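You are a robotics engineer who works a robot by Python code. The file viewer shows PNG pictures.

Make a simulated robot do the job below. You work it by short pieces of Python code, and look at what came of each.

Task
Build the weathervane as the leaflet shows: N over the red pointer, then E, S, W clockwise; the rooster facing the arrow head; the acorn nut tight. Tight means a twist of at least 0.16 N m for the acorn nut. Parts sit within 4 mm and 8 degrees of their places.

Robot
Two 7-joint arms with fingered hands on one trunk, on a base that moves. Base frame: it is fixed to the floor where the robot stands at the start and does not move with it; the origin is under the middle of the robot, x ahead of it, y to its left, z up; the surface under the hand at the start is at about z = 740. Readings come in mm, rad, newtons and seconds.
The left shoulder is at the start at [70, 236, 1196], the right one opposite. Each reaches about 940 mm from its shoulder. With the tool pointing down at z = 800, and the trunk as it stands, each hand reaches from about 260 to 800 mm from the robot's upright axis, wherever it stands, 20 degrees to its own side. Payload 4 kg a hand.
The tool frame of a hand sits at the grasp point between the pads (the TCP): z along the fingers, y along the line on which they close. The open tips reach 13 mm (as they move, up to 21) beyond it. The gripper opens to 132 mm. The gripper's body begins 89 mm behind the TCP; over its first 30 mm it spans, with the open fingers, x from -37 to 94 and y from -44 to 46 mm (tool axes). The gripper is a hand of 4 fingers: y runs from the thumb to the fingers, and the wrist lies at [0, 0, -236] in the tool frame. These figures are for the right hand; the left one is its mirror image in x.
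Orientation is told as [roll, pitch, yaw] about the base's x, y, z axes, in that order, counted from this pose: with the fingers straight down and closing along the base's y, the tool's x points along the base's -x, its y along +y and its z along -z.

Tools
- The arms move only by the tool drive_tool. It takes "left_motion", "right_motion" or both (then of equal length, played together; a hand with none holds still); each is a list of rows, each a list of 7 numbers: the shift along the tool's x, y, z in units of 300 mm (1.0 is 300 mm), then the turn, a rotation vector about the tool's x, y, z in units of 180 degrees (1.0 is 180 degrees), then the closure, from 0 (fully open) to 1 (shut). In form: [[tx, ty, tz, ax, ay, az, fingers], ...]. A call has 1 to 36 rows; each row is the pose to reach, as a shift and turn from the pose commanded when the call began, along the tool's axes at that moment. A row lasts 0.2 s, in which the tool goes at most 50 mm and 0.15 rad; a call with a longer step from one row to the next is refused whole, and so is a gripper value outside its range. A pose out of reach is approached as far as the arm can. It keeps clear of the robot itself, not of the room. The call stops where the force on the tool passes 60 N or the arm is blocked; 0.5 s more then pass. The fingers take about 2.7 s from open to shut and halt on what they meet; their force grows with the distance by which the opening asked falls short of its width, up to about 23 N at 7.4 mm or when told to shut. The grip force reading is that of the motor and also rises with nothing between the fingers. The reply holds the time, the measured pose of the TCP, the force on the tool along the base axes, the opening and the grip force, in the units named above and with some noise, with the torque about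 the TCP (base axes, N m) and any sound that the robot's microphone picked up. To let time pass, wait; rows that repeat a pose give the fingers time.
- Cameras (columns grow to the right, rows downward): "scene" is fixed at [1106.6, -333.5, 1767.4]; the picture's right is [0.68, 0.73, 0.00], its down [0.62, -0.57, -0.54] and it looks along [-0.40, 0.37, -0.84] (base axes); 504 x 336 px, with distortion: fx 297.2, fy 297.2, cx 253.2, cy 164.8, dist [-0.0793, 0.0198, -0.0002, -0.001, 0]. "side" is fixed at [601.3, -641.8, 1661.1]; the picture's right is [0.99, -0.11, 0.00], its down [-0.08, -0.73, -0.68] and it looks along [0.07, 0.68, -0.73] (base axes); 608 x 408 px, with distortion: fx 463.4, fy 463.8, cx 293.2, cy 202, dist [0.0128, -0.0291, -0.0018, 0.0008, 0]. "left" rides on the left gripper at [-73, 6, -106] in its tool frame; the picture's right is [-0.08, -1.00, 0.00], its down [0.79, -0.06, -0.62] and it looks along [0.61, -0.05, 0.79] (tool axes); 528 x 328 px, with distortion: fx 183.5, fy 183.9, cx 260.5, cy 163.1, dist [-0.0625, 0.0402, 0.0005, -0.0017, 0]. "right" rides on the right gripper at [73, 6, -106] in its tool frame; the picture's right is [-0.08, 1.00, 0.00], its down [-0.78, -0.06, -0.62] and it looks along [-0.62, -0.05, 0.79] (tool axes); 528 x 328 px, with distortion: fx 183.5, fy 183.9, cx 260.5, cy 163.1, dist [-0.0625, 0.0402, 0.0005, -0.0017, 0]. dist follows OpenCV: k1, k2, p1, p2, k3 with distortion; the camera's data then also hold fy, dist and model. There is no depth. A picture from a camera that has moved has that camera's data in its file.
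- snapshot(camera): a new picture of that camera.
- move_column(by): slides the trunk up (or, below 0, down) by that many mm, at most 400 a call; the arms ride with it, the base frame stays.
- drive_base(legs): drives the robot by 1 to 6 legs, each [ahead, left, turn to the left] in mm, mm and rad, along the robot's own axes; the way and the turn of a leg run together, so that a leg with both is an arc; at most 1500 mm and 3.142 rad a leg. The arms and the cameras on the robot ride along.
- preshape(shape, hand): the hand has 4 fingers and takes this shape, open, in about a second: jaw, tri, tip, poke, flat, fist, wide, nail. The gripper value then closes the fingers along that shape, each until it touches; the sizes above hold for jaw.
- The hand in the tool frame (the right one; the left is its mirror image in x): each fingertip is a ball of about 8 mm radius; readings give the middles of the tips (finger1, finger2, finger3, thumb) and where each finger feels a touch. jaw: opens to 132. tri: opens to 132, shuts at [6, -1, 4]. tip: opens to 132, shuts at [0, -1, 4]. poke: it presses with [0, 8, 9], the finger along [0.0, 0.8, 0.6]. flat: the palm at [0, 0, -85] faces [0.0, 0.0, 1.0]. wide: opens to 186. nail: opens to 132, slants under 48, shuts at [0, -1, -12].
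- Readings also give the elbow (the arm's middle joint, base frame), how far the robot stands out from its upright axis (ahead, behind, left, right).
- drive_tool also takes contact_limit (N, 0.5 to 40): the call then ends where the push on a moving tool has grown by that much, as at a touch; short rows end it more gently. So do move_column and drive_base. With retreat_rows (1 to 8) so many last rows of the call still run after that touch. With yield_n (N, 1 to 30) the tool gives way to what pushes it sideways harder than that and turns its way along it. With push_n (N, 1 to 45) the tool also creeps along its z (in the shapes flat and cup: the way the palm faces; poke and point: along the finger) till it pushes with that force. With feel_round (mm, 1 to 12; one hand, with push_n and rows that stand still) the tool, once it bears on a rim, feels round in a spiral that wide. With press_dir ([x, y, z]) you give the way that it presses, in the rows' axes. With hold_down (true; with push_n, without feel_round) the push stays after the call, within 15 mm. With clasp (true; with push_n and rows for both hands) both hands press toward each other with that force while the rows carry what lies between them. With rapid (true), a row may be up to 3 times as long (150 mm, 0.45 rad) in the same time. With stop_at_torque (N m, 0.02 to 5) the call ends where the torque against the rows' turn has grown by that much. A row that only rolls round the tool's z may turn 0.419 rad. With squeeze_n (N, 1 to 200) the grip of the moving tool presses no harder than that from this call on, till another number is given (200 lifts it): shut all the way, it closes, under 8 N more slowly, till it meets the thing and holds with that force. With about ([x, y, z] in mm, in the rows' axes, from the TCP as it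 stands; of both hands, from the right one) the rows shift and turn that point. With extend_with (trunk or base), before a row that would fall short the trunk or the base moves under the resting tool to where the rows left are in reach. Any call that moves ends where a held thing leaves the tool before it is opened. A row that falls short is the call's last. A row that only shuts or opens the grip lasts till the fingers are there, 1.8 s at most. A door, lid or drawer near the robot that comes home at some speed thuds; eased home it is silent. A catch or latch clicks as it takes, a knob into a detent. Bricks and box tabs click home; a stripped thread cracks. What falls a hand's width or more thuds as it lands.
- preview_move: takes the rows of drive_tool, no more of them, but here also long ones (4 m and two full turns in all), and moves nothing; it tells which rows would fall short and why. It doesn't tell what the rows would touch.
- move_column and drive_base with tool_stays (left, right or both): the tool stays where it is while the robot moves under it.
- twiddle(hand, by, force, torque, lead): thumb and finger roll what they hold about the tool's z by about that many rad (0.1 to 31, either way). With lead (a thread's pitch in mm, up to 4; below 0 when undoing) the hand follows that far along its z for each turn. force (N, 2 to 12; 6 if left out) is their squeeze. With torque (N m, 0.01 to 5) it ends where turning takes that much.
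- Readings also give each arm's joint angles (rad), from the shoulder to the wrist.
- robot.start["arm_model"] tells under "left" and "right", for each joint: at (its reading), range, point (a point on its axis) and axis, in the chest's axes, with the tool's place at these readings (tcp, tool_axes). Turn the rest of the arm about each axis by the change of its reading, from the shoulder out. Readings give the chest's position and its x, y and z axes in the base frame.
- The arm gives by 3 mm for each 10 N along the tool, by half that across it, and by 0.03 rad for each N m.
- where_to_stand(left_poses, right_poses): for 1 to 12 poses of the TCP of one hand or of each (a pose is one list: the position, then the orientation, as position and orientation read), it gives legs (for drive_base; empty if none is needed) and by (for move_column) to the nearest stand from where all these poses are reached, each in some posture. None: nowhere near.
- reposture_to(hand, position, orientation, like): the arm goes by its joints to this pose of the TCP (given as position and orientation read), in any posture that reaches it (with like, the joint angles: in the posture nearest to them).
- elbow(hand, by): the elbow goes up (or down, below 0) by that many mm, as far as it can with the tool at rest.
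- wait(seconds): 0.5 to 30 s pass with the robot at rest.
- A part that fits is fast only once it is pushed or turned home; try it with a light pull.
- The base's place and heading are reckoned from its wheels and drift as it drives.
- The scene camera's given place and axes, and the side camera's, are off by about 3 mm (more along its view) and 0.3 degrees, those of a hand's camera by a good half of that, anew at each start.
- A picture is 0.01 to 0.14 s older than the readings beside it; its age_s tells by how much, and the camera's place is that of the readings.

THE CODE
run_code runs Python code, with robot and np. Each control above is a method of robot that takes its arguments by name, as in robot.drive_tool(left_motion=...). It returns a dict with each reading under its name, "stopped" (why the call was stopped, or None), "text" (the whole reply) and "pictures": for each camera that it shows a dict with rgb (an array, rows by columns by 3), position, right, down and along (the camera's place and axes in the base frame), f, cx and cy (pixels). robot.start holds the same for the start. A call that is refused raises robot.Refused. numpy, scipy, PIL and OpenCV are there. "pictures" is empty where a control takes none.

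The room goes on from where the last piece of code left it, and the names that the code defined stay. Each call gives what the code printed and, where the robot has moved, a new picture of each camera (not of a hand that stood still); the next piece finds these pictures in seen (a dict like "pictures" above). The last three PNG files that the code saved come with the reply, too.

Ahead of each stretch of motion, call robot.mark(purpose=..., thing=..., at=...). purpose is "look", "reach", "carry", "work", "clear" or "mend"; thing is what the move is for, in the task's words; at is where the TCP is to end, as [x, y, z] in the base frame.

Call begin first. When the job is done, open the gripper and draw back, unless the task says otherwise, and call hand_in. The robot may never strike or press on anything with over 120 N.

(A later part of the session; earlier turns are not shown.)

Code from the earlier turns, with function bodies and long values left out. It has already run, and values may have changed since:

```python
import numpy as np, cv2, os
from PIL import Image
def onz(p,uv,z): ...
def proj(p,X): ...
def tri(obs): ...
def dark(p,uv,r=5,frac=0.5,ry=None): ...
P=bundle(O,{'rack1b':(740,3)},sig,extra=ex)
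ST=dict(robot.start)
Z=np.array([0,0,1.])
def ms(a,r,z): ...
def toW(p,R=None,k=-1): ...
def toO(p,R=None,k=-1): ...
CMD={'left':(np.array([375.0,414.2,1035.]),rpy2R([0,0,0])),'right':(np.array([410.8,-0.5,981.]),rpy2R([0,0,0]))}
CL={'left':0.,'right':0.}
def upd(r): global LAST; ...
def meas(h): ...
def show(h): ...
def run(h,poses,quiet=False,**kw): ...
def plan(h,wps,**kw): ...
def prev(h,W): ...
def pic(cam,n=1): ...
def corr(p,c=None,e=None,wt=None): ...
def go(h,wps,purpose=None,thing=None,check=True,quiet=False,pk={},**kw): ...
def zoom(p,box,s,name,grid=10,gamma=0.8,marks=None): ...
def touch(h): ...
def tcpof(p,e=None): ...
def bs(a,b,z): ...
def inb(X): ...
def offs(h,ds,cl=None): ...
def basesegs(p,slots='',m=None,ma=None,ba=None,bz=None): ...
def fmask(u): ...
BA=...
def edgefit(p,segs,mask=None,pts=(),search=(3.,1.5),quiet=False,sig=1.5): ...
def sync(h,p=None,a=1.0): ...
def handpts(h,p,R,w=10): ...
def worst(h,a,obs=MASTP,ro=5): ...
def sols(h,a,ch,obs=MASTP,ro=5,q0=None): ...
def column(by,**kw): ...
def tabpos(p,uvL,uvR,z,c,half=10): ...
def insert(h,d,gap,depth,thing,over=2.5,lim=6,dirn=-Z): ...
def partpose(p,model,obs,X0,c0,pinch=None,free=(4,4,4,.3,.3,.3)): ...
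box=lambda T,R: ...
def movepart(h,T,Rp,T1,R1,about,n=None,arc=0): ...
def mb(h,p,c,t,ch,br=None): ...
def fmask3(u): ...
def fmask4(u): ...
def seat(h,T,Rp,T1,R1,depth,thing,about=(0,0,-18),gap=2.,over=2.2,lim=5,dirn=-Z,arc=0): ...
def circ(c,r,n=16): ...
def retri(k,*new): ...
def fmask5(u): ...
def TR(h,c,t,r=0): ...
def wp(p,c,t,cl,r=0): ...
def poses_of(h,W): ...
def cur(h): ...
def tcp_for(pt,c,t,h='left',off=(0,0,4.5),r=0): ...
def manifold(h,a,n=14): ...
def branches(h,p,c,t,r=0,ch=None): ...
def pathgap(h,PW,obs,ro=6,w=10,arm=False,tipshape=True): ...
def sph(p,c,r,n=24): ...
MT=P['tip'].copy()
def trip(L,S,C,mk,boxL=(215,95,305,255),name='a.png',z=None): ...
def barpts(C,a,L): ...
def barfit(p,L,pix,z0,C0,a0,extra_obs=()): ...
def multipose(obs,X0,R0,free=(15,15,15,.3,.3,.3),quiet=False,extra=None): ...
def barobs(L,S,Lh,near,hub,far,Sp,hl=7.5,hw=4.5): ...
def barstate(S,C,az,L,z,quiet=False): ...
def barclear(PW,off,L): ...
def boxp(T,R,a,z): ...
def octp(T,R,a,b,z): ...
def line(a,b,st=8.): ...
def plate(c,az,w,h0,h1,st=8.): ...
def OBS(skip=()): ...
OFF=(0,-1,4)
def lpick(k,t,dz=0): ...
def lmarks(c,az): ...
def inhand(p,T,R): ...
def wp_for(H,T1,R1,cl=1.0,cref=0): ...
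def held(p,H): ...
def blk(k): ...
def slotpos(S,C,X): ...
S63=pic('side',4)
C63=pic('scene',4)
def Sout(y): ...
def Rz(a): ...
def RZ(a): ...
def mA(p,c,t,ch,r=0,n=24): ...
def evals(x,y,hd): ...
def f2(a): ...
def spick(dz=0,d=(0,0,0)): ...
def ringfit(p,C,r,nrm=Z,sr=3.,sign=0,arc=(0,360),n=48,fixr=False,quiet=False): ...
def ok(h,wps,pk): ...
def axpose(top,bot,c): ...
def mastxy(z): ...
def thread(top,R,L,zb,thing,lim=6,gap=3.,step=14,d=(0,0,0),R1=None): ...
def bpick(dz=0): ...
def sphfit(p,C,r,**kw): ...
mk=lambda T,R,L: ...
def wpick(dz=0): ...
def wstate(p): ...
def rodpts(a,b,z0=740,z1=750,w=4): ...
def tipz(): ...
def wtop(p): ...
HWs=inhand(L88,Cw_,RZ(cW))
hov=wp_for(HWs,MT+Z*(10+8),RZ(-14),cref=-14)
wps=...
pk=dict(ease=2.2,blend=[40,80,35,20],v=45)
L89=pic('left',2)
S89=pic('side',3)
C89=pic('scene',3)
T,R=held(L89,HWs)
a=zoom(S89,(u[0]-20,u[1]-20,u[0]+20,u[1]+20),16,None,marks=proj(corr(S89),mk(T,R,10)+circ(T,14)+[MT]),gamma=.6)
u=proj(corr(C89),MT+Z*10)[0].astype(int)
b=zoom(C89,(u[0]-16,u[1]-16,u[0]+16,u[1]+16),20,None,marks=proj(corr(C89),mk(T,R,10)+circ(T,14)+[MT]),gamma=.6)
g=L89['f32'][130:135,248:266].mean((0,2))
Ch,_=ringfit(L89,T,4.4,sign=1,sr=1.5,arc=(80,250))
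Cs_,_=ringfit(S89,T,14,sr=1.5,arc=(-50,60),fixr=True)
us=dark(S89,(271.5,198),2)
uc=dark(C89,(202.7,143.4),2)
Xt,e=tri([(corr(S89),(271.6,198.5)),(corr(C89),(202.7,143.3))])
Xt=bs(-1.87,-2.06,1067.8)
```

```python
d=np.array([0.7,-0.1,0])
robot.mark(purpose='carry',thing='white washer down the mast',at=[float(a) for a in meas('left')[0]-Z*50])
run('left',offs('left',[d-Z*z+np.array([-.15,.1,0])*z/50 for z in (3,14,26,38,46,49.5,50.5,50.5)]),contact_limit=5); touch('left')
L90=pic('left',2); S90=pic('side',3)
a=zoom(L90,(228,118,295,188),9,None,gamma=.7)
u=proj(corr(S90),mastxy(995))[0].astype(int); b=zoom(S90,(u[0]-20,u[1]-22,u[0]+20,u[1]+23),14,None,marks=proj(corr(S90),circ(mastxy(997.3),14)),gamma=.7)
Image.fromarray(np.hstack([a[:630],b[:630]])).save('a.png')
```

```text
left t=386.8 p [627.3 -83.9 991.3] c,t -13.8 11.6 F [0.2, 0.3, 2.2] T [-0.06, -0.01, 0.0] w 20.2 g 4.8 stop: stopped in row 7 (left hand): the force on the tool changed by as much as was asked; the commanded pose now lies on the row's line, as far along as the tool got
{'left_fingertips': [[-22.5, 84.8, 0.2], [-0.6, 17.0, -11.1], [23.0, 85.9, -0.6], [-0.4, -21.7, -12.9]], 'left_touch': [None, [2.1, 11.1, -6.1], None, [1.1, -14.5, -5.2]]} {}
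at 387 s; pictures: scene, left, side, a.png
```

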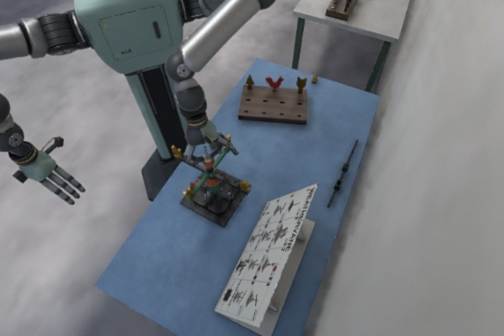

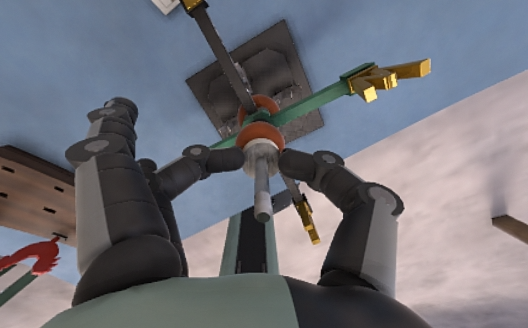

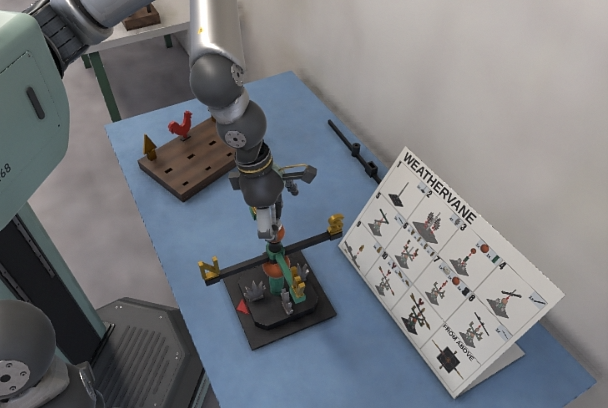

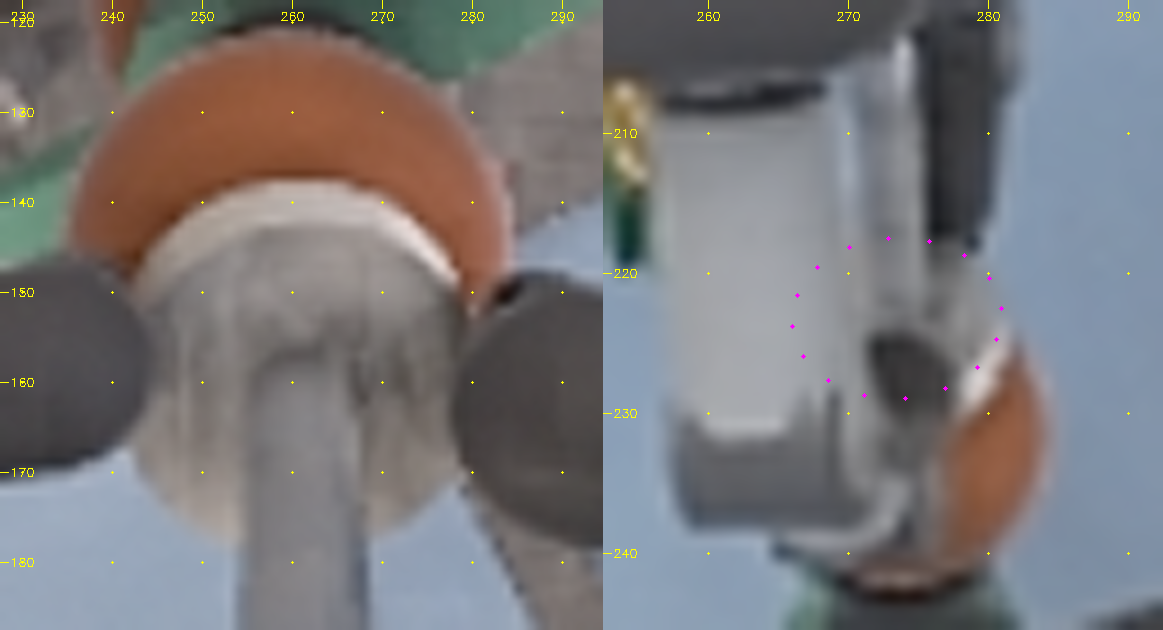

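```python
show('left'); print(ST['clock'],ST['left_shape'])
robot.mark(purpose='clear',thing='white washer',at=[float(a) for a in meas('left')[0]])
upd(robot.preshape(shape='tip',hand='left')); CL['left']=0; show('left'); sync('left')
L91=pic('left',3); S91=pic('side',4); C91=pic('scene',4)
edgefit(L91,basesegs(L91,''),fmask)
for S_,C_ in ((S63,C63),(S91,C91)):
    out=[]
    for k,rs_ in (('hub',2),('rsock',3)):
        us=dark(S_,dark(S_,proj(corr(S_),P[k])[0],rs_+1),rs_); uc=dark(C_,proj(corr(C_),P[k])[0],2)
        X,e=tri([(corr(S_),us),(corr(C_),uc)]); out.append(X); print(k,X.round(1),np.round(us,1),np.round(uc,1))
    d=out[0]-out[1]; print(' az',np.degrees(np.arctan2(d[1],d[0])).round(1))
u=proj(corr(S91),P['hub'])[0].astype(int)
a=zoom(S91,(u[0]-40,u[1]-35,u[0]+40,u[1]+45),8,None,gamma=.6,marks=proj(corr(S91),[P['hub'],P['rsock'],P['shend1'],P['shend2']]))
u=proj(corr(S91),mastxy(990))[0].astype(int); b=zoom(S91,(u[0]-25,u[1]-35,u[0]+25,u[1]+29),10,None,marks=proj(corr(S91),circ(mastxy(997),14)),gamma=.7)
Image.fromarray(np.hstack([a[:640],b[:640]])).save('a91.png')
```

```text
left t=386.8 p [627.3 -83.9 991.3] c,t -13.8 11.6 F [0.2, 0.3, 2.2] T [-0.06, -0.01, 0.0] w 20.2 g 4.8 stop: stopped in row 7 (left hand): the force on the tool changed by as much as was asked; the commanded pose now lies on the row's line, as far along as the tool got
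386.8 nail
left t=387.7 p [626.6 -84.1 990.2] c,t -13.7 11.6 F [-0.8, -0.5, -0.6] T [-0.02, 0.0, 0.0] w 129.7 g 0.1 stop: None
  sync [-0.7 -0.2 -1.1] [2.3 3.4 3.5]
  fit n 49 rms 0.11 e [ 0.8 -0.5  0. ] [0.4 1.  0.6]
hub [890.4 363.9 776.6] [354.5 144.7] [344.2 167.5]
rsock [921.4 293.3 768.9] [371.4 164.2] [339.  182.2]
 az 113.7
hub [893.4 368.6 775.3] [355.9 144.8] [345.5 166.7]
rsock [920.7 290.7 768.8] [371.4 164.9] [338.5 182.5]
 az 109.3
at 388 s; pictures: scene, left, side, a91.png
```

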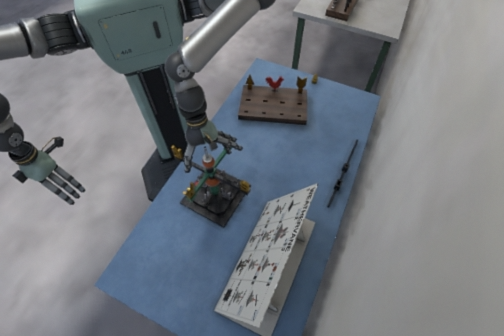

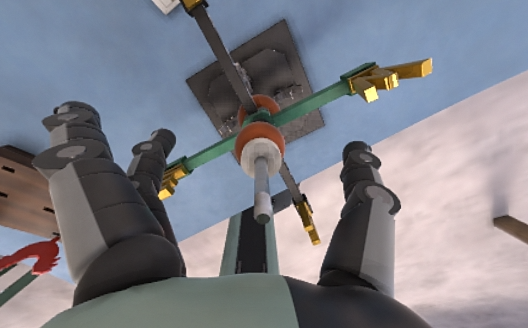

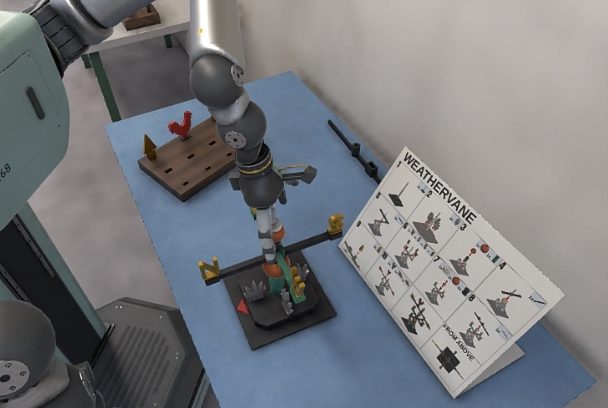

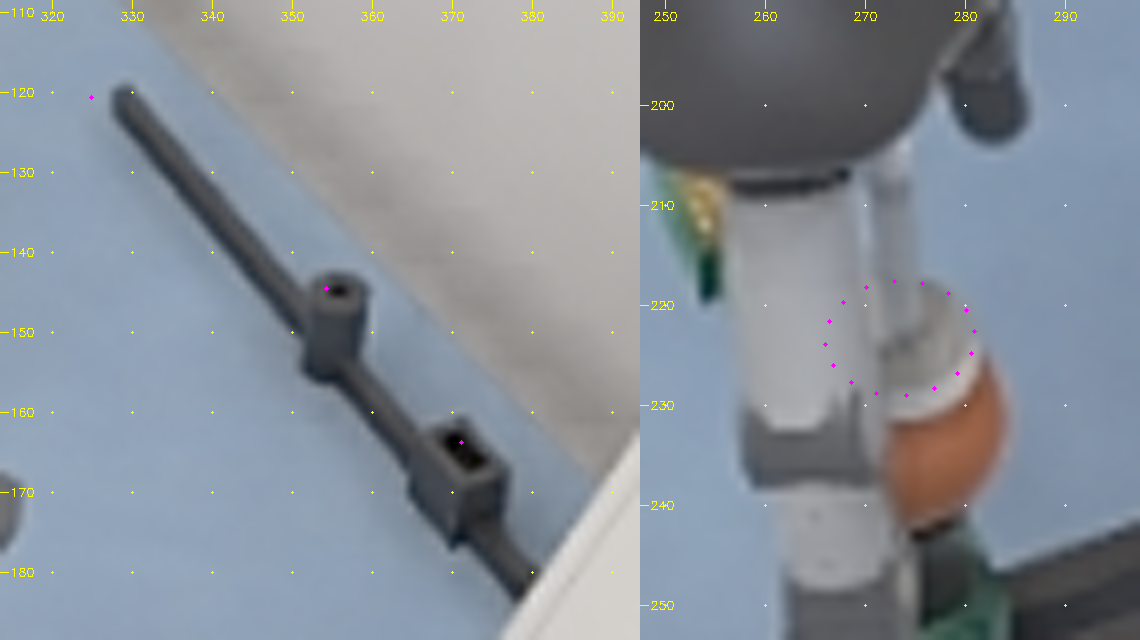

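```python
P['hub']=onz(corr(S91),(355.9,144.8),774.3)+(np.array([888.3,376,774.3])-onz(corr(S63),(354.5,144.7),774.3)); print(P['hub'].round(1))
cH,tH,rH=19,18,3.0
def hpick(dz=0): return tcp_for(np.r_[P['hub'][:2],740+26.5+dz],cH,tH,off=OFF,r=rH)
w0=cur('left')
wps=[wp(w0[:3]+Z*88,w0[3],w0[4],.2,1),wp((720,110,1040),0,18,.5,rH),wp(hpick(110)+[-30,-25,0],cH,tH,.64,rH),wp(hpick(38),cH,tH,.64,rH)]
pk=dict(ease=2.5,blend=[22,90,50,20])
PW=plan('left',wps,**pk); g=pathgap('left',PW,OBS()); print(g); prev('left',np.r_[PW,[wp(hpick(0),cH,tH,.64,rH)]]); print(PW[:5].round(1))
```

```text
[892.3 375.1 774.3]
[12, 35, 48, 20, 16, 42, 78, 110, 124, 138, 129, 123, 125, 131, 148, 171, 196, 216, 220, 220]
21 rows: every row is in reach
left fingertips at the last pose, as now bent (base frame): [[882.0, 471.0, 792.0], [876.0, 437.0, 767.0], [839.0, 460.0, 779.0], [921.0, 301.0, 762.0]]
[[ 6.2660e+02 -8.4100e+01  9.9810e+02 -1.3900e+01  1.1700e+01  0.0000e+00
   4.0000e-01]
 [ 6.2660e+02 -8.4100e+01  1.0220e+03 -1.3900e+01  1.1700e+01  1.0000e-01
   5.0000e-01]
 [ 6.2670e+02 -8.3900e+01  1.0597e+03 -1.3900e+01  1.1700e+01  2.0000e-01
   9.0000e-01]
 [ 6.4000e+02 -5.6300e+01  1.0727e+03 -1.1900e+01  1.2600e+01  2.0000e-01
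   1.3000e+00]
 [ 6.5700e+02 -2.1100e+01  1.0658e+03 -9.4000e+00  1.3800e+01  3.0000e-01
   1.6000e+00]]
at 388 s; pictures: scene, side
```

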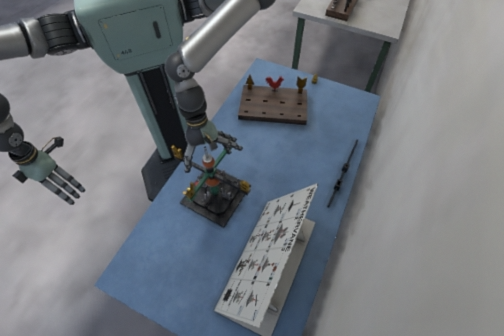

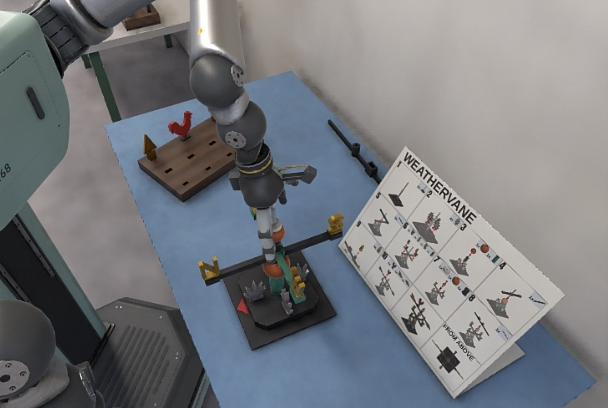

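```python
cH,tH,rH=19,35,3.0
def hpick(dz=0): return tcp_for(np.r_[P['hub'][:2],740+27.5+dz],cH,tH,off=OFF,r=rH)
NW=np.array([0.92654,0.37619,0]); WALL=1017.1
def wallgap(h,PW):
    out=[]
    for a in PW:
        R=TR(h,a[3],a[4],a[6]); C,rr=handpts(h,np.array(a[:3]),R,132*(1-a[5]) if a[5]<1 else 20)
        ex=np.array(a[:3])+np.array([[-94,y,z] for y in(-15,27) for z in(-89,-119)]+[[x*1.35,111,-11] for x in(-23,23)])@R.T
        out.append(round(WALL-max((C@NW+rr).max(),(ex@NW).max())))
    return out
wps=[wp(w0[:3]+Z*100,w0[3],w0[4],.2,1),wp((715,100,1070),0,24,.5,rH),wp(hpick(110)+[-40,-25,0],cH,tH,.64,rH),wp(hpick(38),cH,tH,.64,rH)]
PW=plan('left',wps,**pk); g=pathgap('left',PW,OBS()); fin=wp(hpick(0),cH,tH,.64,rH); print(g,wallgap('left',np.r_[PW[-6:],[fin]])); prev('left',np.r_[PW,[fin]])
print([branches('left',ms(0,0,z),c,tH,rH) for z in(1090,1025) for c in(0,10,18)])
```

```text
[13, 36, 49, 36, 23, 48, 82, 115, 138, 149, 137, 131, 132, 139, 153, 174, 196, 213, 222, 224] [108, 83, 59, 37, 24, 19, 19]
21 rows: every row is in reach
left fingertips at the last pose, as now bent (base frame): [[875.0, 469.0, 797.0], [876.0, 438.0, 768.0], [838.0, 460.0, 772.0], [921.0, 301.0, 763.0]]
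[' 0.35/-1.00', ' 0.34/-1.00', ' 0.30/-1.00', ' 0.34/-1.00', ' 0.31/-1.00', ' 0.27/-1.00']
at 388 s; pictures: scene, side
```

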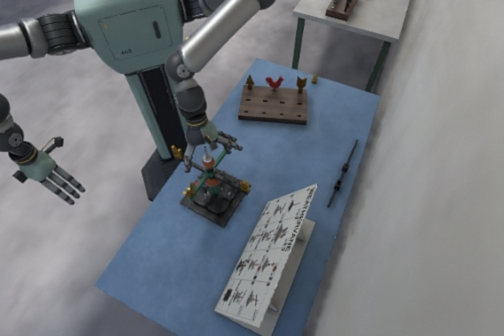

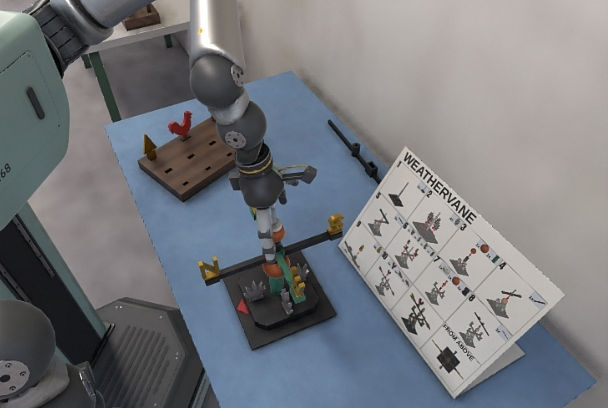

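```python
go('left',wps,'reach','arrow shaft',pk=pk,squeeze_n=200)
print(ST['left_joint angles'])
L92=pic('left',3); S92=pic('side',4); C92=pic('scene',4)
Ch,rh=ringfit(L92,onz(corr(L92),dark(L92,proj(corr(L92),P['hub'])[0],7),774.3),4.4,sign=1,sr=2); Ch2,rh2=ringfit(L92,Ch,11,sign=1,sr=3)
zoom(L92,(215,110,310,190),9,'a92.png',marks=proj(corr(L92),circ(Ch,rh2)+circ(Ch,4.4,8)),gamma=.6)
```

```text
left t=392.9 p [891.5 375.1 809.5] c,t 18.8 34.6 F [-0.6, -0.5, 0.1] T [-0.02, 0.03, -0.02] w 47.9 g 0.1 stop: None
[1.564, 1.061, -2.136, 1.316, -0.689, -0.387, -2.236]
  ring [891.7  373.89 774.3 ] r 3.88 uv [261.36 152.52] n 48 med 0.40
  ring [891.53 374.03 774.3 ] r 12.06 uv [261.14 152.65] n 33 med 0.08
at 393 s; pictures: scene, left, side, a92.png
```

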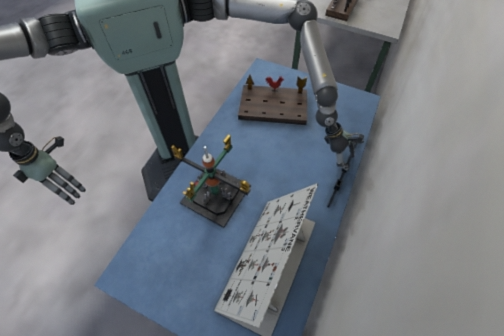

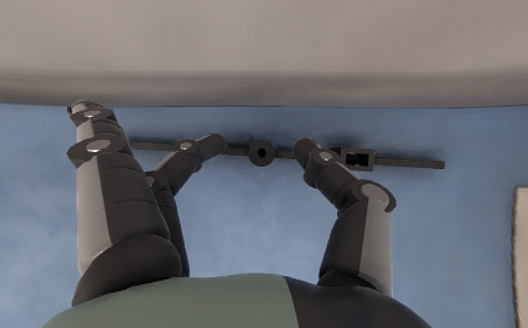

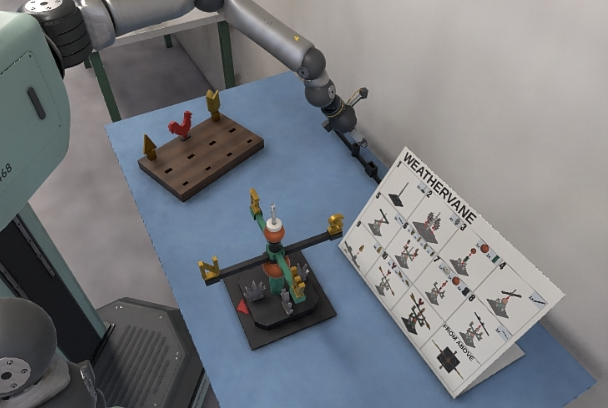

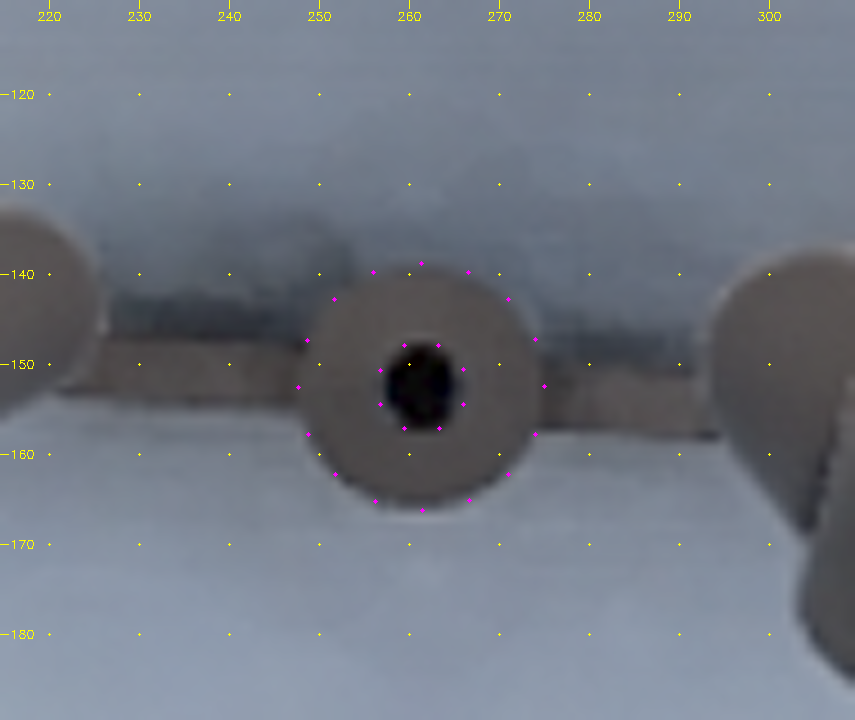

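```python
q=corr(L92); Ee=onz(q,(444.5,164.8),752); d=Ch2-Ee; AZS=np.degrees(np.arctan2(d[1],d[0])); print(Ee.round(1),AZS,np.linalg.norm(d[:2]))
P['hub']=Ch2; cH=AZS-90; sync('left')
go('left',[wp(hpick(0),cH,tH,.68,rH)],'reach','arrow shaft',contact_limit=4); touch('left')
L93=pic('left',3); C2,r2=ringfit(L93,Ch2,12,sign=1,sr=3,arc=(-50,70)); C2b,r2b=ringfit(L93,Ch2,12,sign=1,sr=3)
pt,Rt=tcpof(L93); e=pt+Rt@np.array(OFF)-C2b+Z*6.8; print(e.round(1)); assert np.abs(e).max()<4
p,R=toW(*CMD['left']); e[2]=min(e[2],0.5)
robot.mark(purpose='reach',thing='arrow shaft: pinch the hub',at=[float(a) for a in toO(p-e)])
run('left',([(p-e*.8,R,.72)] if np.linalg.norm(e)>1 else [])+[(p-e*.8,R,1.0)],squeeze_n=200); touch('left')
L94=pic('left',3); S94=pic('side',3)
zoom(L94,(215,105,490,200),4,'a94.png',gamma=.6,grid=20)
```

```text
[951.8 195.1 752. ] 108.61464687884398 188.84875990563884
  sync [1.7 0.  0.7] [-5.1  5.7 -3.3]
left t=395.4 p [890.  375.1 769.7] c,t 18.9 35.1 F [-0.2, -0.1, 0.1] T [-0.03, 0.0, 0.01] w 43.5 g 0.0 stop: None
{'left_fingertips': [[-23.0, 101.0, -9.8], [0.2, 29.6, 4.3], [23.5, 101.9, -11.7], [0.1, -30.7, 2.6]], 'left_touch': [None, None, None, [6.1, -33.9, 13.8]]} {}
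  ring [893.56 373.39 774.3 ] r 10.28 uv [261.25 147.1 ] n 47 med 0.11
  ring [891.6  373.07 774.3 ] r 12.06 uv [260.58 150.02] n 39 med 0.30
[ 1.9  1.  -1.9]
left t=396.9 p [887.6 374.8 771.1] c,t 18.8 35.2 F [-1.3, -0.1, 1.0] T [-0.01, 0.02, -0.02] w 26.0 g 10.6 stop: None
{'left_fingertips': [[-22.9, 87.5, -1.7], [-0.1, 13.6, 2.9], [23.0, 89.8, -2.8], [-0.4, -20.7, 2.0]], 'left_touch': [None, [-1.3, 9.2, 3.7], None, [-1.8, -14.1, 5.2]]} {}
at 397 s; pictures: scene, left, side, a94.png
```

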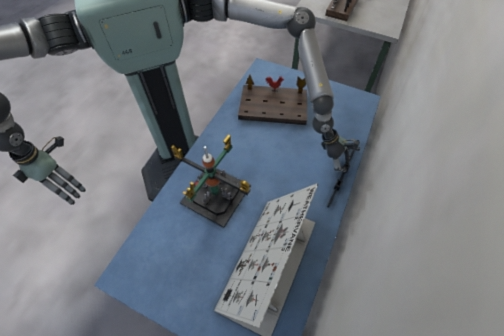

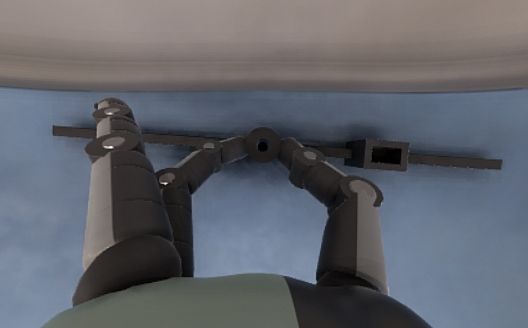

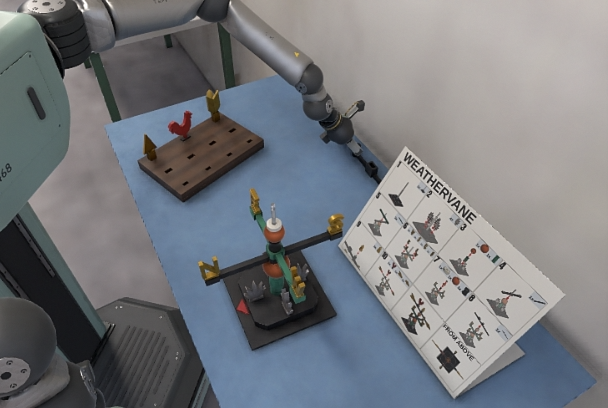

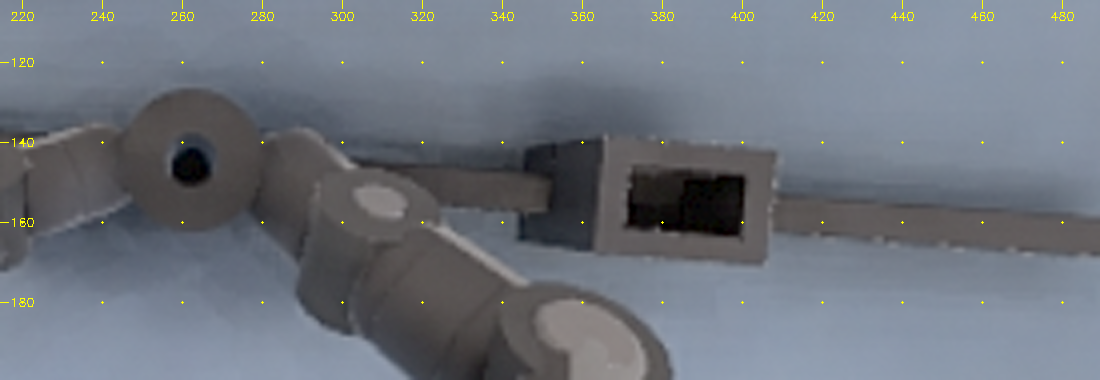

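```python
q=corr(L94); Chh,rr=ringfit(L94,onz(q,(262.2,144.3),774.3),12,sign=1,sr=2,arc=(-30,70),fixr=True); Chh=onz(q,(262.2,144.3),774.3)
Et=onz(q,(501.8,164.8),752); Eh=onz(q,(52.5,130.8),752); d=Eh-Et; AZS=np.degrees(np.arctan2(d[1],d[0])); RS=RZ(AZS)
loc=lambda X:(RS.T@(X-Chh)).round(1)
print(AZS,loc(Et),loc(Eh)); print([loc(onz(q,uv,770.3)).tolist() for uv in((365,138.3),(408.8,142.4),(406,170.6),(363,167.5),(372,146.3),(400.6,148.2),(400,164.6),(371,161.8))])
HSh=inhand(L94,Chh,RS); print(HSh[0].round(1))
robot.mark(purpose='carry',thing='arrow shaft',at=[float(a) for a in meas('left')[0]+Z*22])
run('left',offs('left',[Z*3,Z*10-NW*1,Z*18-NW*3,Z*22-NW*5])); touch('left')
L95=pic('left',3); S95=pic('side',4); C95=pic('scene',4)
T,R=held(L95,HSh)
SHM=np.array([loc(Et),loc(Eh),[0,0,0],[0,0,-34.3],[-88,0,-4]])
Image.fromarray(np.vstack([zoom(p,(40,110,520,185),3,None,gamma=.6,grid=20,marks=proj(corr(p),SHM@R_.T+T_)) for p,T_,R_ in((L94,Chh,RS),(L95,T,R))])).save('a95.png')
u=proj(corr(S95),T)[0].astype(int); zoom(S95,(u[0]-40,u[1]-35,u[0]+40,u[1]+45),9,'b95.png',gamma=.6,marks=proj(corr(S95),SHM@R.T+T))
```

```text
ring [892.2  372.32 774.3 ] r 12.00 uv [262.46 144.42] n 48 med 0.10
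108.00820556535899 [-190.2    0.6  -22.3] [168.6   0.6 -22.3]
[[-72.2, -10.2, -4.0], [-104.1, -9.8, -4.0], [-104.4, 10.3, -4.0], [-72.8, 10.5, -4.0], [-77.8, -5.0, -4.0], [-98.7, -5.3, -4.0], [-99.6, 6.4, -4.0], [-78.2, 6.0, -4.0]]
[-5.5 -1.8 -0.8]
left t=398.2 p [884.2 372.2 792.1] c,t 18.8 35.2 F [-0.4, 0.1, -2.4] T [0.02, 0.02, 0.0] w 22.4 g 23.0 stop: None
{'left_fingertips': [[-23.6, 78.2, 3.6], [-0.1, 13.6, 2.9], [23.3, 77.6, 3.6], [0.4, -21.0, 3.2]], 'left_touch': [None, [-1.2, 9.1, 4.0], None, [-2.5, -14.3, 3.5]]} {}
at 398 s; pictures: scene, left, side, a95.png, b95.png
```

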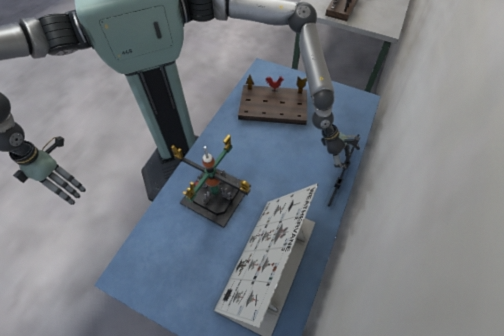

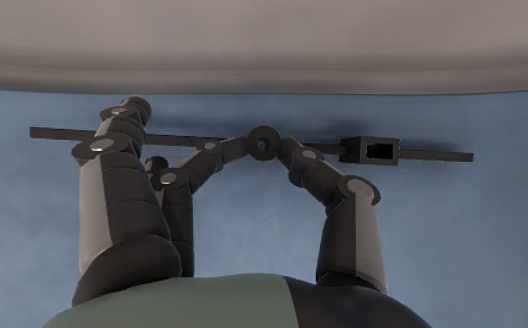

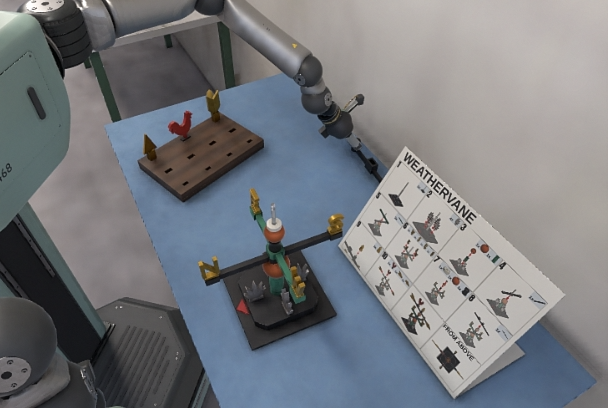

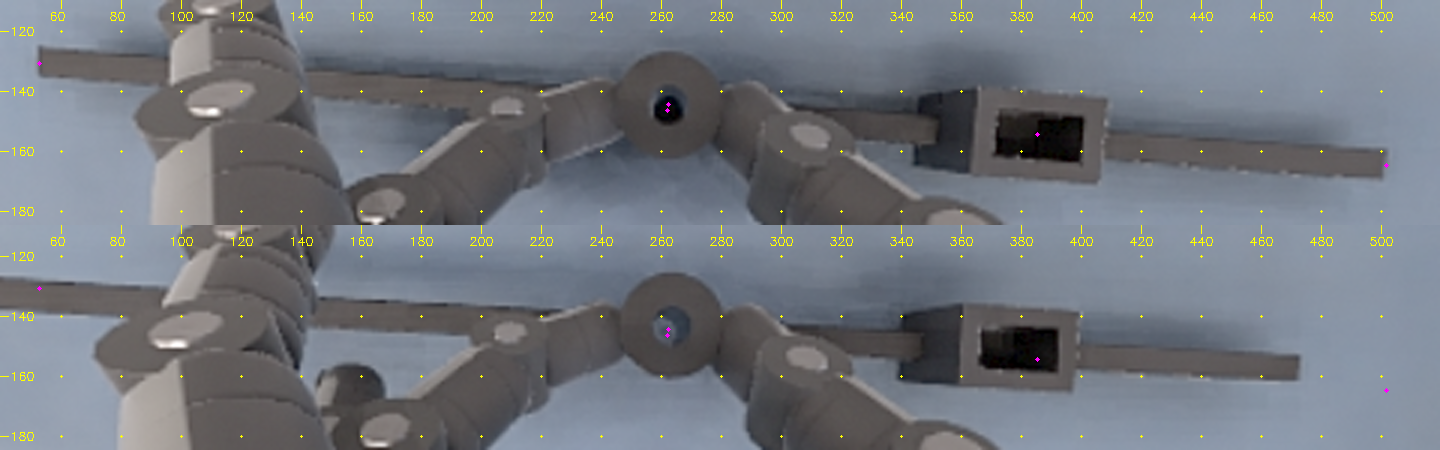

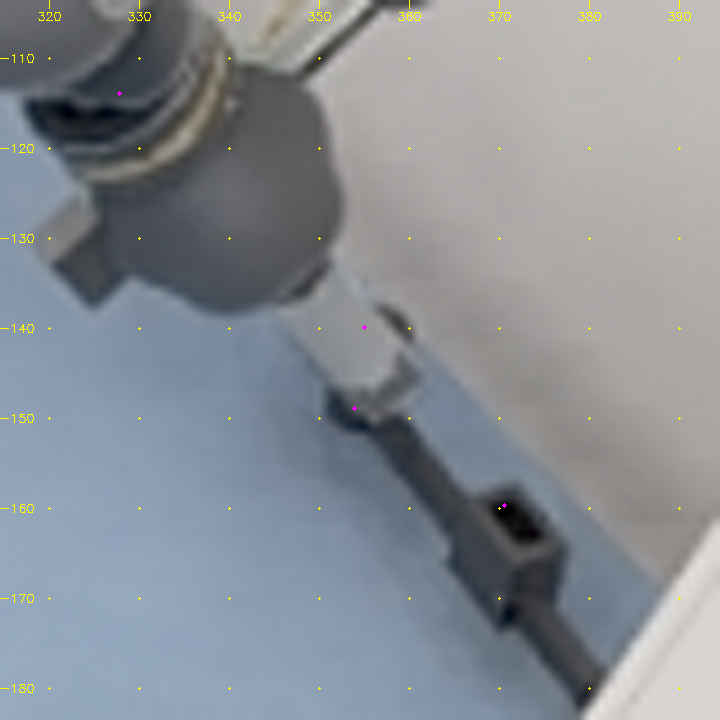

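```python
def shobs(L,top,tail,head,sock=None,bot=None):
    o=[(L,(0,0,0),top,.3),(L,(-190.2,.6,-22.3),tail,.6),(L,(168.6,.6,-22.3),head,.6)]
    if bot: o.append((L,(0,0,-34.3),bot,.5))
    if sock: o+=[(L,m,uv,.6) for m,uv in zip([(-72.2,-10.2,-4),(-104.1,-9.8,-4),(-104.4,10.3,-4),(-72.8,10.5,-4)],sock)]
    return o
T5,R5=multipose(shobs(L95,(263.4,142.8),(472.7,157.2),(29.8,132.3),[(362.7,136),(399.8,138.5),(397.3,165.2),(360.3,162.7)],(261.6,144.5)),T,R,free=(3,3,3,.2,.3,.2))
print('tail bottom z',(T5+R5@[-190,0,-34.3]).round(1),'hub bottom',(T5+R5@[0,0,-34.3]).round(1))
pt,Rt=tcpof(L95); print('pinch in part',[(R5.T@(pt+Rt@np.array(ST['left_fingertips'][i])-T5)).round(1) for i in(1,3)])
```

```text
resid [[0.6, 0.2], [0.4, -0.1], [-0.1, -0.3], [-1.2, 0.1], [-1.8, -0.7], [0.1, 0.0], [0.4, -0.3], [-0.9, 0.5]]
  T-X0 (part axes) [-1.17 -1.05 -1.03] rot deg [-0.57 -4.57  1.33] sd [0.2 0.3 0.2] [0.2 0.6 0.1]
tail bottom z [951.3 194.7 745.3] hub bottom [888.2 373.3 760.8]
pinch in part [array([16.5,  3.3, -5.6]), array([-18.1,   3.8,  -5.2])]
at 398 s; pictures: none, as the robot has not moved
```

```python
HSh=inhand(L95,T5,R5)
hov=wp_for(HSh,MT+Z*(34.3+10),RZ(BA+90),cref=18); print(np.round(hov,1))
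w0=cur('left')
wps=[wp(w0[:3]+[-25,-8,55],w0[3],tH,1,1),wp((750,260,1020),18,hov[4],1,hov[6]),wp((665,30,1122),hov[3],hov[4],1,hov[6]),wp(np.array(hov[:3])+Z*26+[3,8,0],hov[3],hov[4],1,hov[6]),hov]
pk=dict(ease=3.5,blend=[45,100,50,20,20],v=38)
PW=plan('left',wps,**pk); print(pathgap('left',PW,OBS(),w=24))
def partgap(PW,H,pts,obs):
    out=[]
    for a in PW:
        R=TR('left',a[3],a[4],a[6]); X=np.array(a[:3])+(np.array(pts)@H[1].T+H[0])@R.T; out.append(round(np.linalg.norm(X[:,None]-obs[None],axis=2).min()-10))
    return out
SHP=np.array(line((-190,0,-29),(168,0,-29)))
print(partgap(PW,HSh,SHP,OBS()))
ex=np.array([np.r_[np.array(hov[:3])-Z*d,hov[3:]] for d in (20,45,68)])
prev('left',np.r_[PW,ex])
```

```text
[ 6.1600e+02 -8.2900e+01  1.0923e+03  1.7500e+01  3.4500e+01  1.0000e+00
 -1.6000e+00]
[223, 222, 218, 205, 192, 183, 180, 186, 185, 187, 188, 183, 169, 150, 132, 115, 95, 72, 55, 40, 28, 25]
[183, 170, 149, 119, 86, 57, 37, 38, 58, 87, 88, 81, 87, 101, 108, 90, 72, 54, 39, 27, 12, 8]
25 rows: every row is in reach
left fingertips at the last pose, as now bent (base frame): [[612.0, -5.0, 1031.0], [613.0, -73.0, 1020.0], [577.0, -16.0, 1004.0], [623.0, -105.0, 1021.0]]
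at 398 s; pictures: scene, side
```

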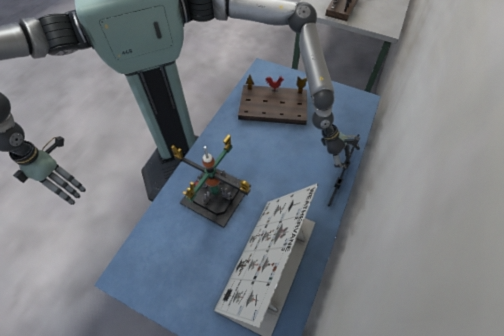

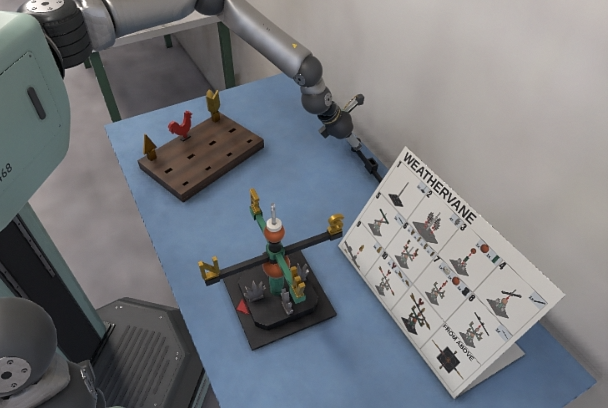

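```python
wps[1]=wp((740,295,1015),18,hov[4],1,hov[6])
PW=plan('left',wps,**pk); g=partgap(PW,HSh,SHP,OBS()); print(g)
go('left',wps,'carry','arrow shaft to the mast tip',pk=pk); touch('left'); print(ST['left_joint angles'])
L96=pic('left',3); S96=pic('side',4); C96=pic('scene',4)
edgefit(L96,basesegs(L96,''),fmask)
T,R=held(L96,HSh); print(inb(T))
a=zoom(L96,(30,105,520,190),2.5,None,gamma=.6,grid=20,marks=proj(corr(L96),SHM@R.T+T)) if False else zoom(L96,(30,105,520,190),3,None,gamma=.6,grid=20,marks=proj(corr(L96),SHM@R.T+T))
b=zoom(L96,(238,122,287,167),10,None,gamma=.7,marks=proj(corr(L96),mk(T,R,34.3)+[MT]))
c=np.zeros((b.shape[0],a.shape[1],3),np.uint8); c[:,:b.shape[1]]=b
u=proj(corr(S96),MT+Z*20)[0].astype(int); d=zoom(S96,(u[0]-20,u[1]-22,u[0]+20,u[1]+23),10,None,marks=proj(corr(S96),mk(T,R,34.3)+circ(T+R@[0,0,-34.3],12)+[MT]),gamma=.6); c[:,500:500+d.shape[1]]=d[:c.shape[0]]
u=proj(corr(C96),MT+Z*20)[0].astype(int); d=zoom(C96,(u[0]-15,u[1]-15,u[0]+15,u[1]+15),15,None,marks=proj(corr(C96),mk(T,R,34.3)+circ(T+R@[0,0,-34.3],12)+[MT]),gamma=.6); c[:,920:920+d.shape[1]]=d[:c.shape[0]]
Image.fromarray(np.vstack([a,c])).save('a96.png')
```

```text
[183, 170, 149, 119, 90, 67, 56, 60, 76, 99, 96, 85, 88, 101, 107, 91, 73, 55, 39, 27, 12, 8]
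left t=403.7 p [ 616.7  -81.7 1090.3] c,t 17.4 34.3 F [-0.2, 0.3, -1.1] T [0.05, 0.05, 0.0] w 21.3 g 23.0 stop: None
{'left_fingertips': [[-23.6, 78.2, 3.6], [-0.3, 13.4, 3.4], [23.0, 77.2, 4.2], [-0.6, -19.7, 3.6]], 'left_touch': [None, [-0.4, 8.3, 4.0], None, [-2.5, -13.5, 4.7]]} {}
[2.466, -0.009, -2.15, 1.983, -1.215, 0.241, -0.709]
  fit n 10 rms 0.13 e [0.2 0.8 0.1] [-1.4  0.3  0.2]
[ 4.30000e-01 -5.70000e-01  1.09431e+03]
at 404 s; pictures: scene, left, side, a96.png
```

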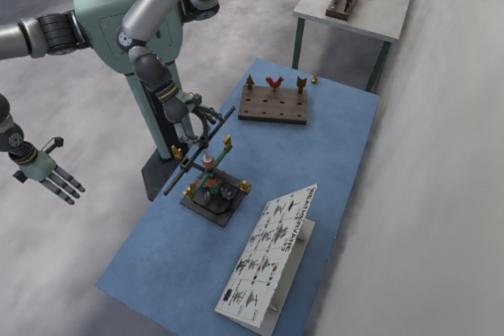

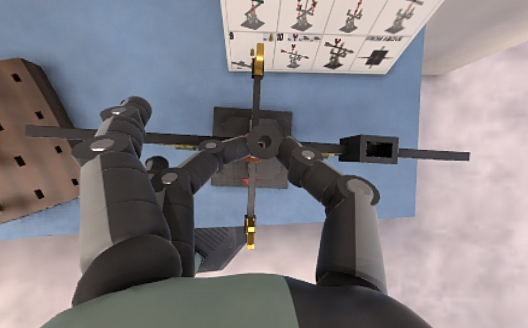

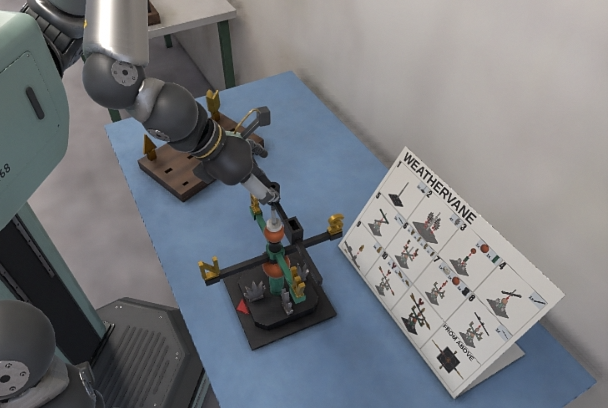

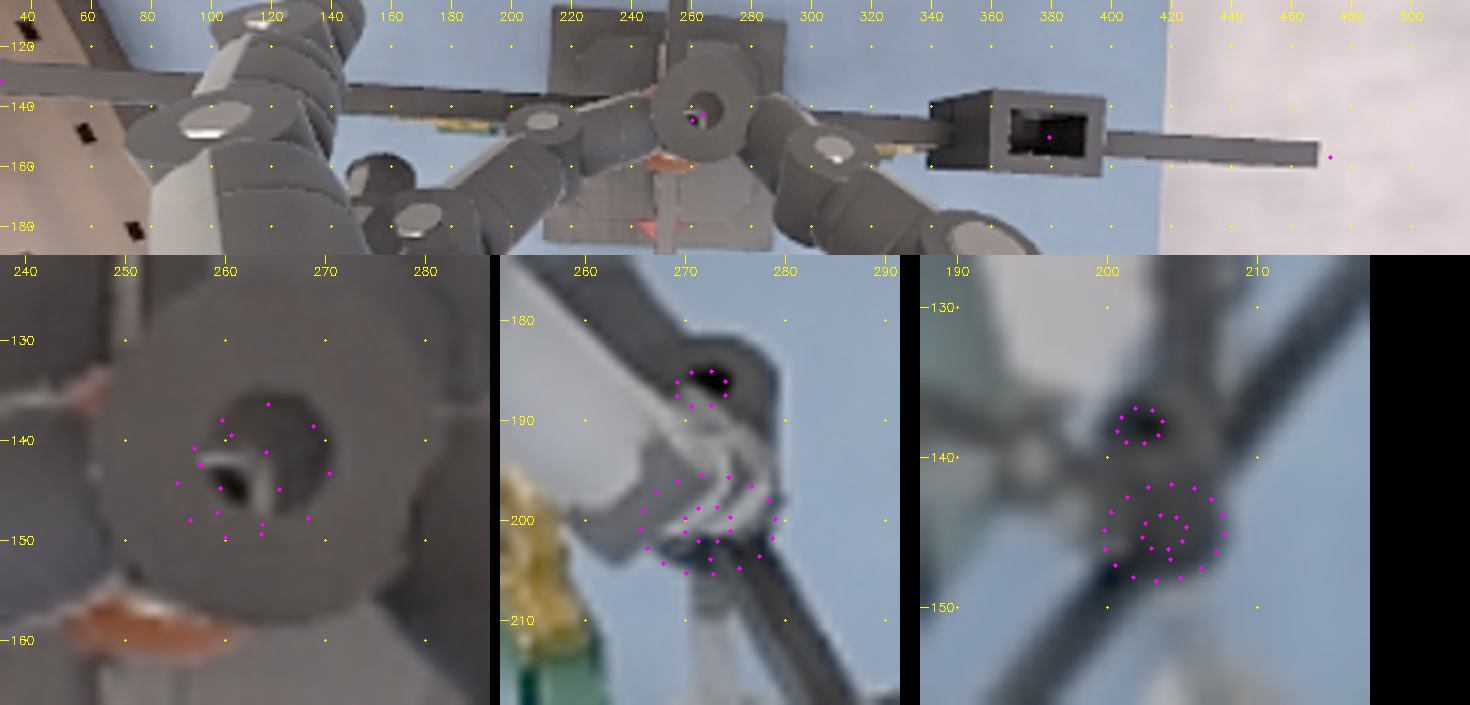

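```python
T6,R6=multipose(shobs(L96,(264.3,141.3),(469.3,156.3),(25.6,131.0),[(361,134.7),(398.3,137.0),(396.6,163.7),(359.3,161.4)]),T,R,free=(3,3,3,.2,.3,.2))
print('hand',inb(T6),inb(T6+R6@[0,0,-34.3]))
uc=dark(C96,(202.5,137.8),2); print(uc)
Bs,_=ringfit(S96,T6,12,sign=1,sr=2,arc=(-20,100),fixr=True); Bc,_=ringfit(C96,T6+R6@[0,0,-34.3],12,sign=1,sr=2,arc=(-60,40),fixr=True)
Xt,e=tri([(corr(S96),proj(corr(S96),Bs)[0]),(corr(C96),uc)]); print('fixed top',inb(Xt),e,'scene bottom',inb(Bc))
ims=[]
for p,w,s in ((S96,55,7),(C96,55,7)):
    u=proj(corr(p),T6-Z*25)[0].astype(int); pts=np.array([[x,y,z] for x in(-190.2,168.6) for y in(-3,4) for z in(-22.3,-34.3)]+[[x,y,-4] for x in(-72.5,-104.2) for y in(-10,10.4)])
    ims.append(zoom(p,(u[0]-w,u[1]-w,u[0]+w,u[1]+w),s,None,gamma=.6,marks=proj(corr(p),pts@R6.T+T6)))
Image.fromarray(np.hstack(ims)).save('a96b.png')
zoom(L96,(252,132,276,153),30,'b96.png',gamma=.7,grid=2,marks=proj(corr(L96),mk(T6,R6,34.3)+circ(MT,3.5,12)))
```

```text
resid [[0.1, 0.1], [0.1, 0.0], [-0.0, -0.1], [-0.8, -0.7], [0.1, 0.3], [0.2, -0.3], [-0.2, 0.3]]
  T-X0 (part axes) [-0.21 -1.09 -0.09] rot deg [ 1.34 -0.71  0.04] sd [0.2 0.2 0.2] [0.3 0.9 0.1]
hand [ 1.52000e+00 -7.80000e-01  1.09422e+03] [ 5.70000e-01 -3.30000e-01  1.05994e+03]
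(np.float64(202.42092459864375), np.float64(137.92457426125375))
  ring [ 623.48  -83.1  1094.22] r 12.00 uv [272.49 186.37] n 48 med 0.09
  ring [ 622.8   -84.03 1059.94] r 12.00 uv [204.07 145.17] n 48 med 0.02
fixed top [ 1.82000e+00 -9.80000e-01  1.09549e+03] [array([-0.02, -0.03]), array([-0.  ,  0.03])] scene bottom [ 1.33000e+00 -5.70000e-01  1.05994e+03]
at 404 s; pictures: a96b.png, b96.png
```

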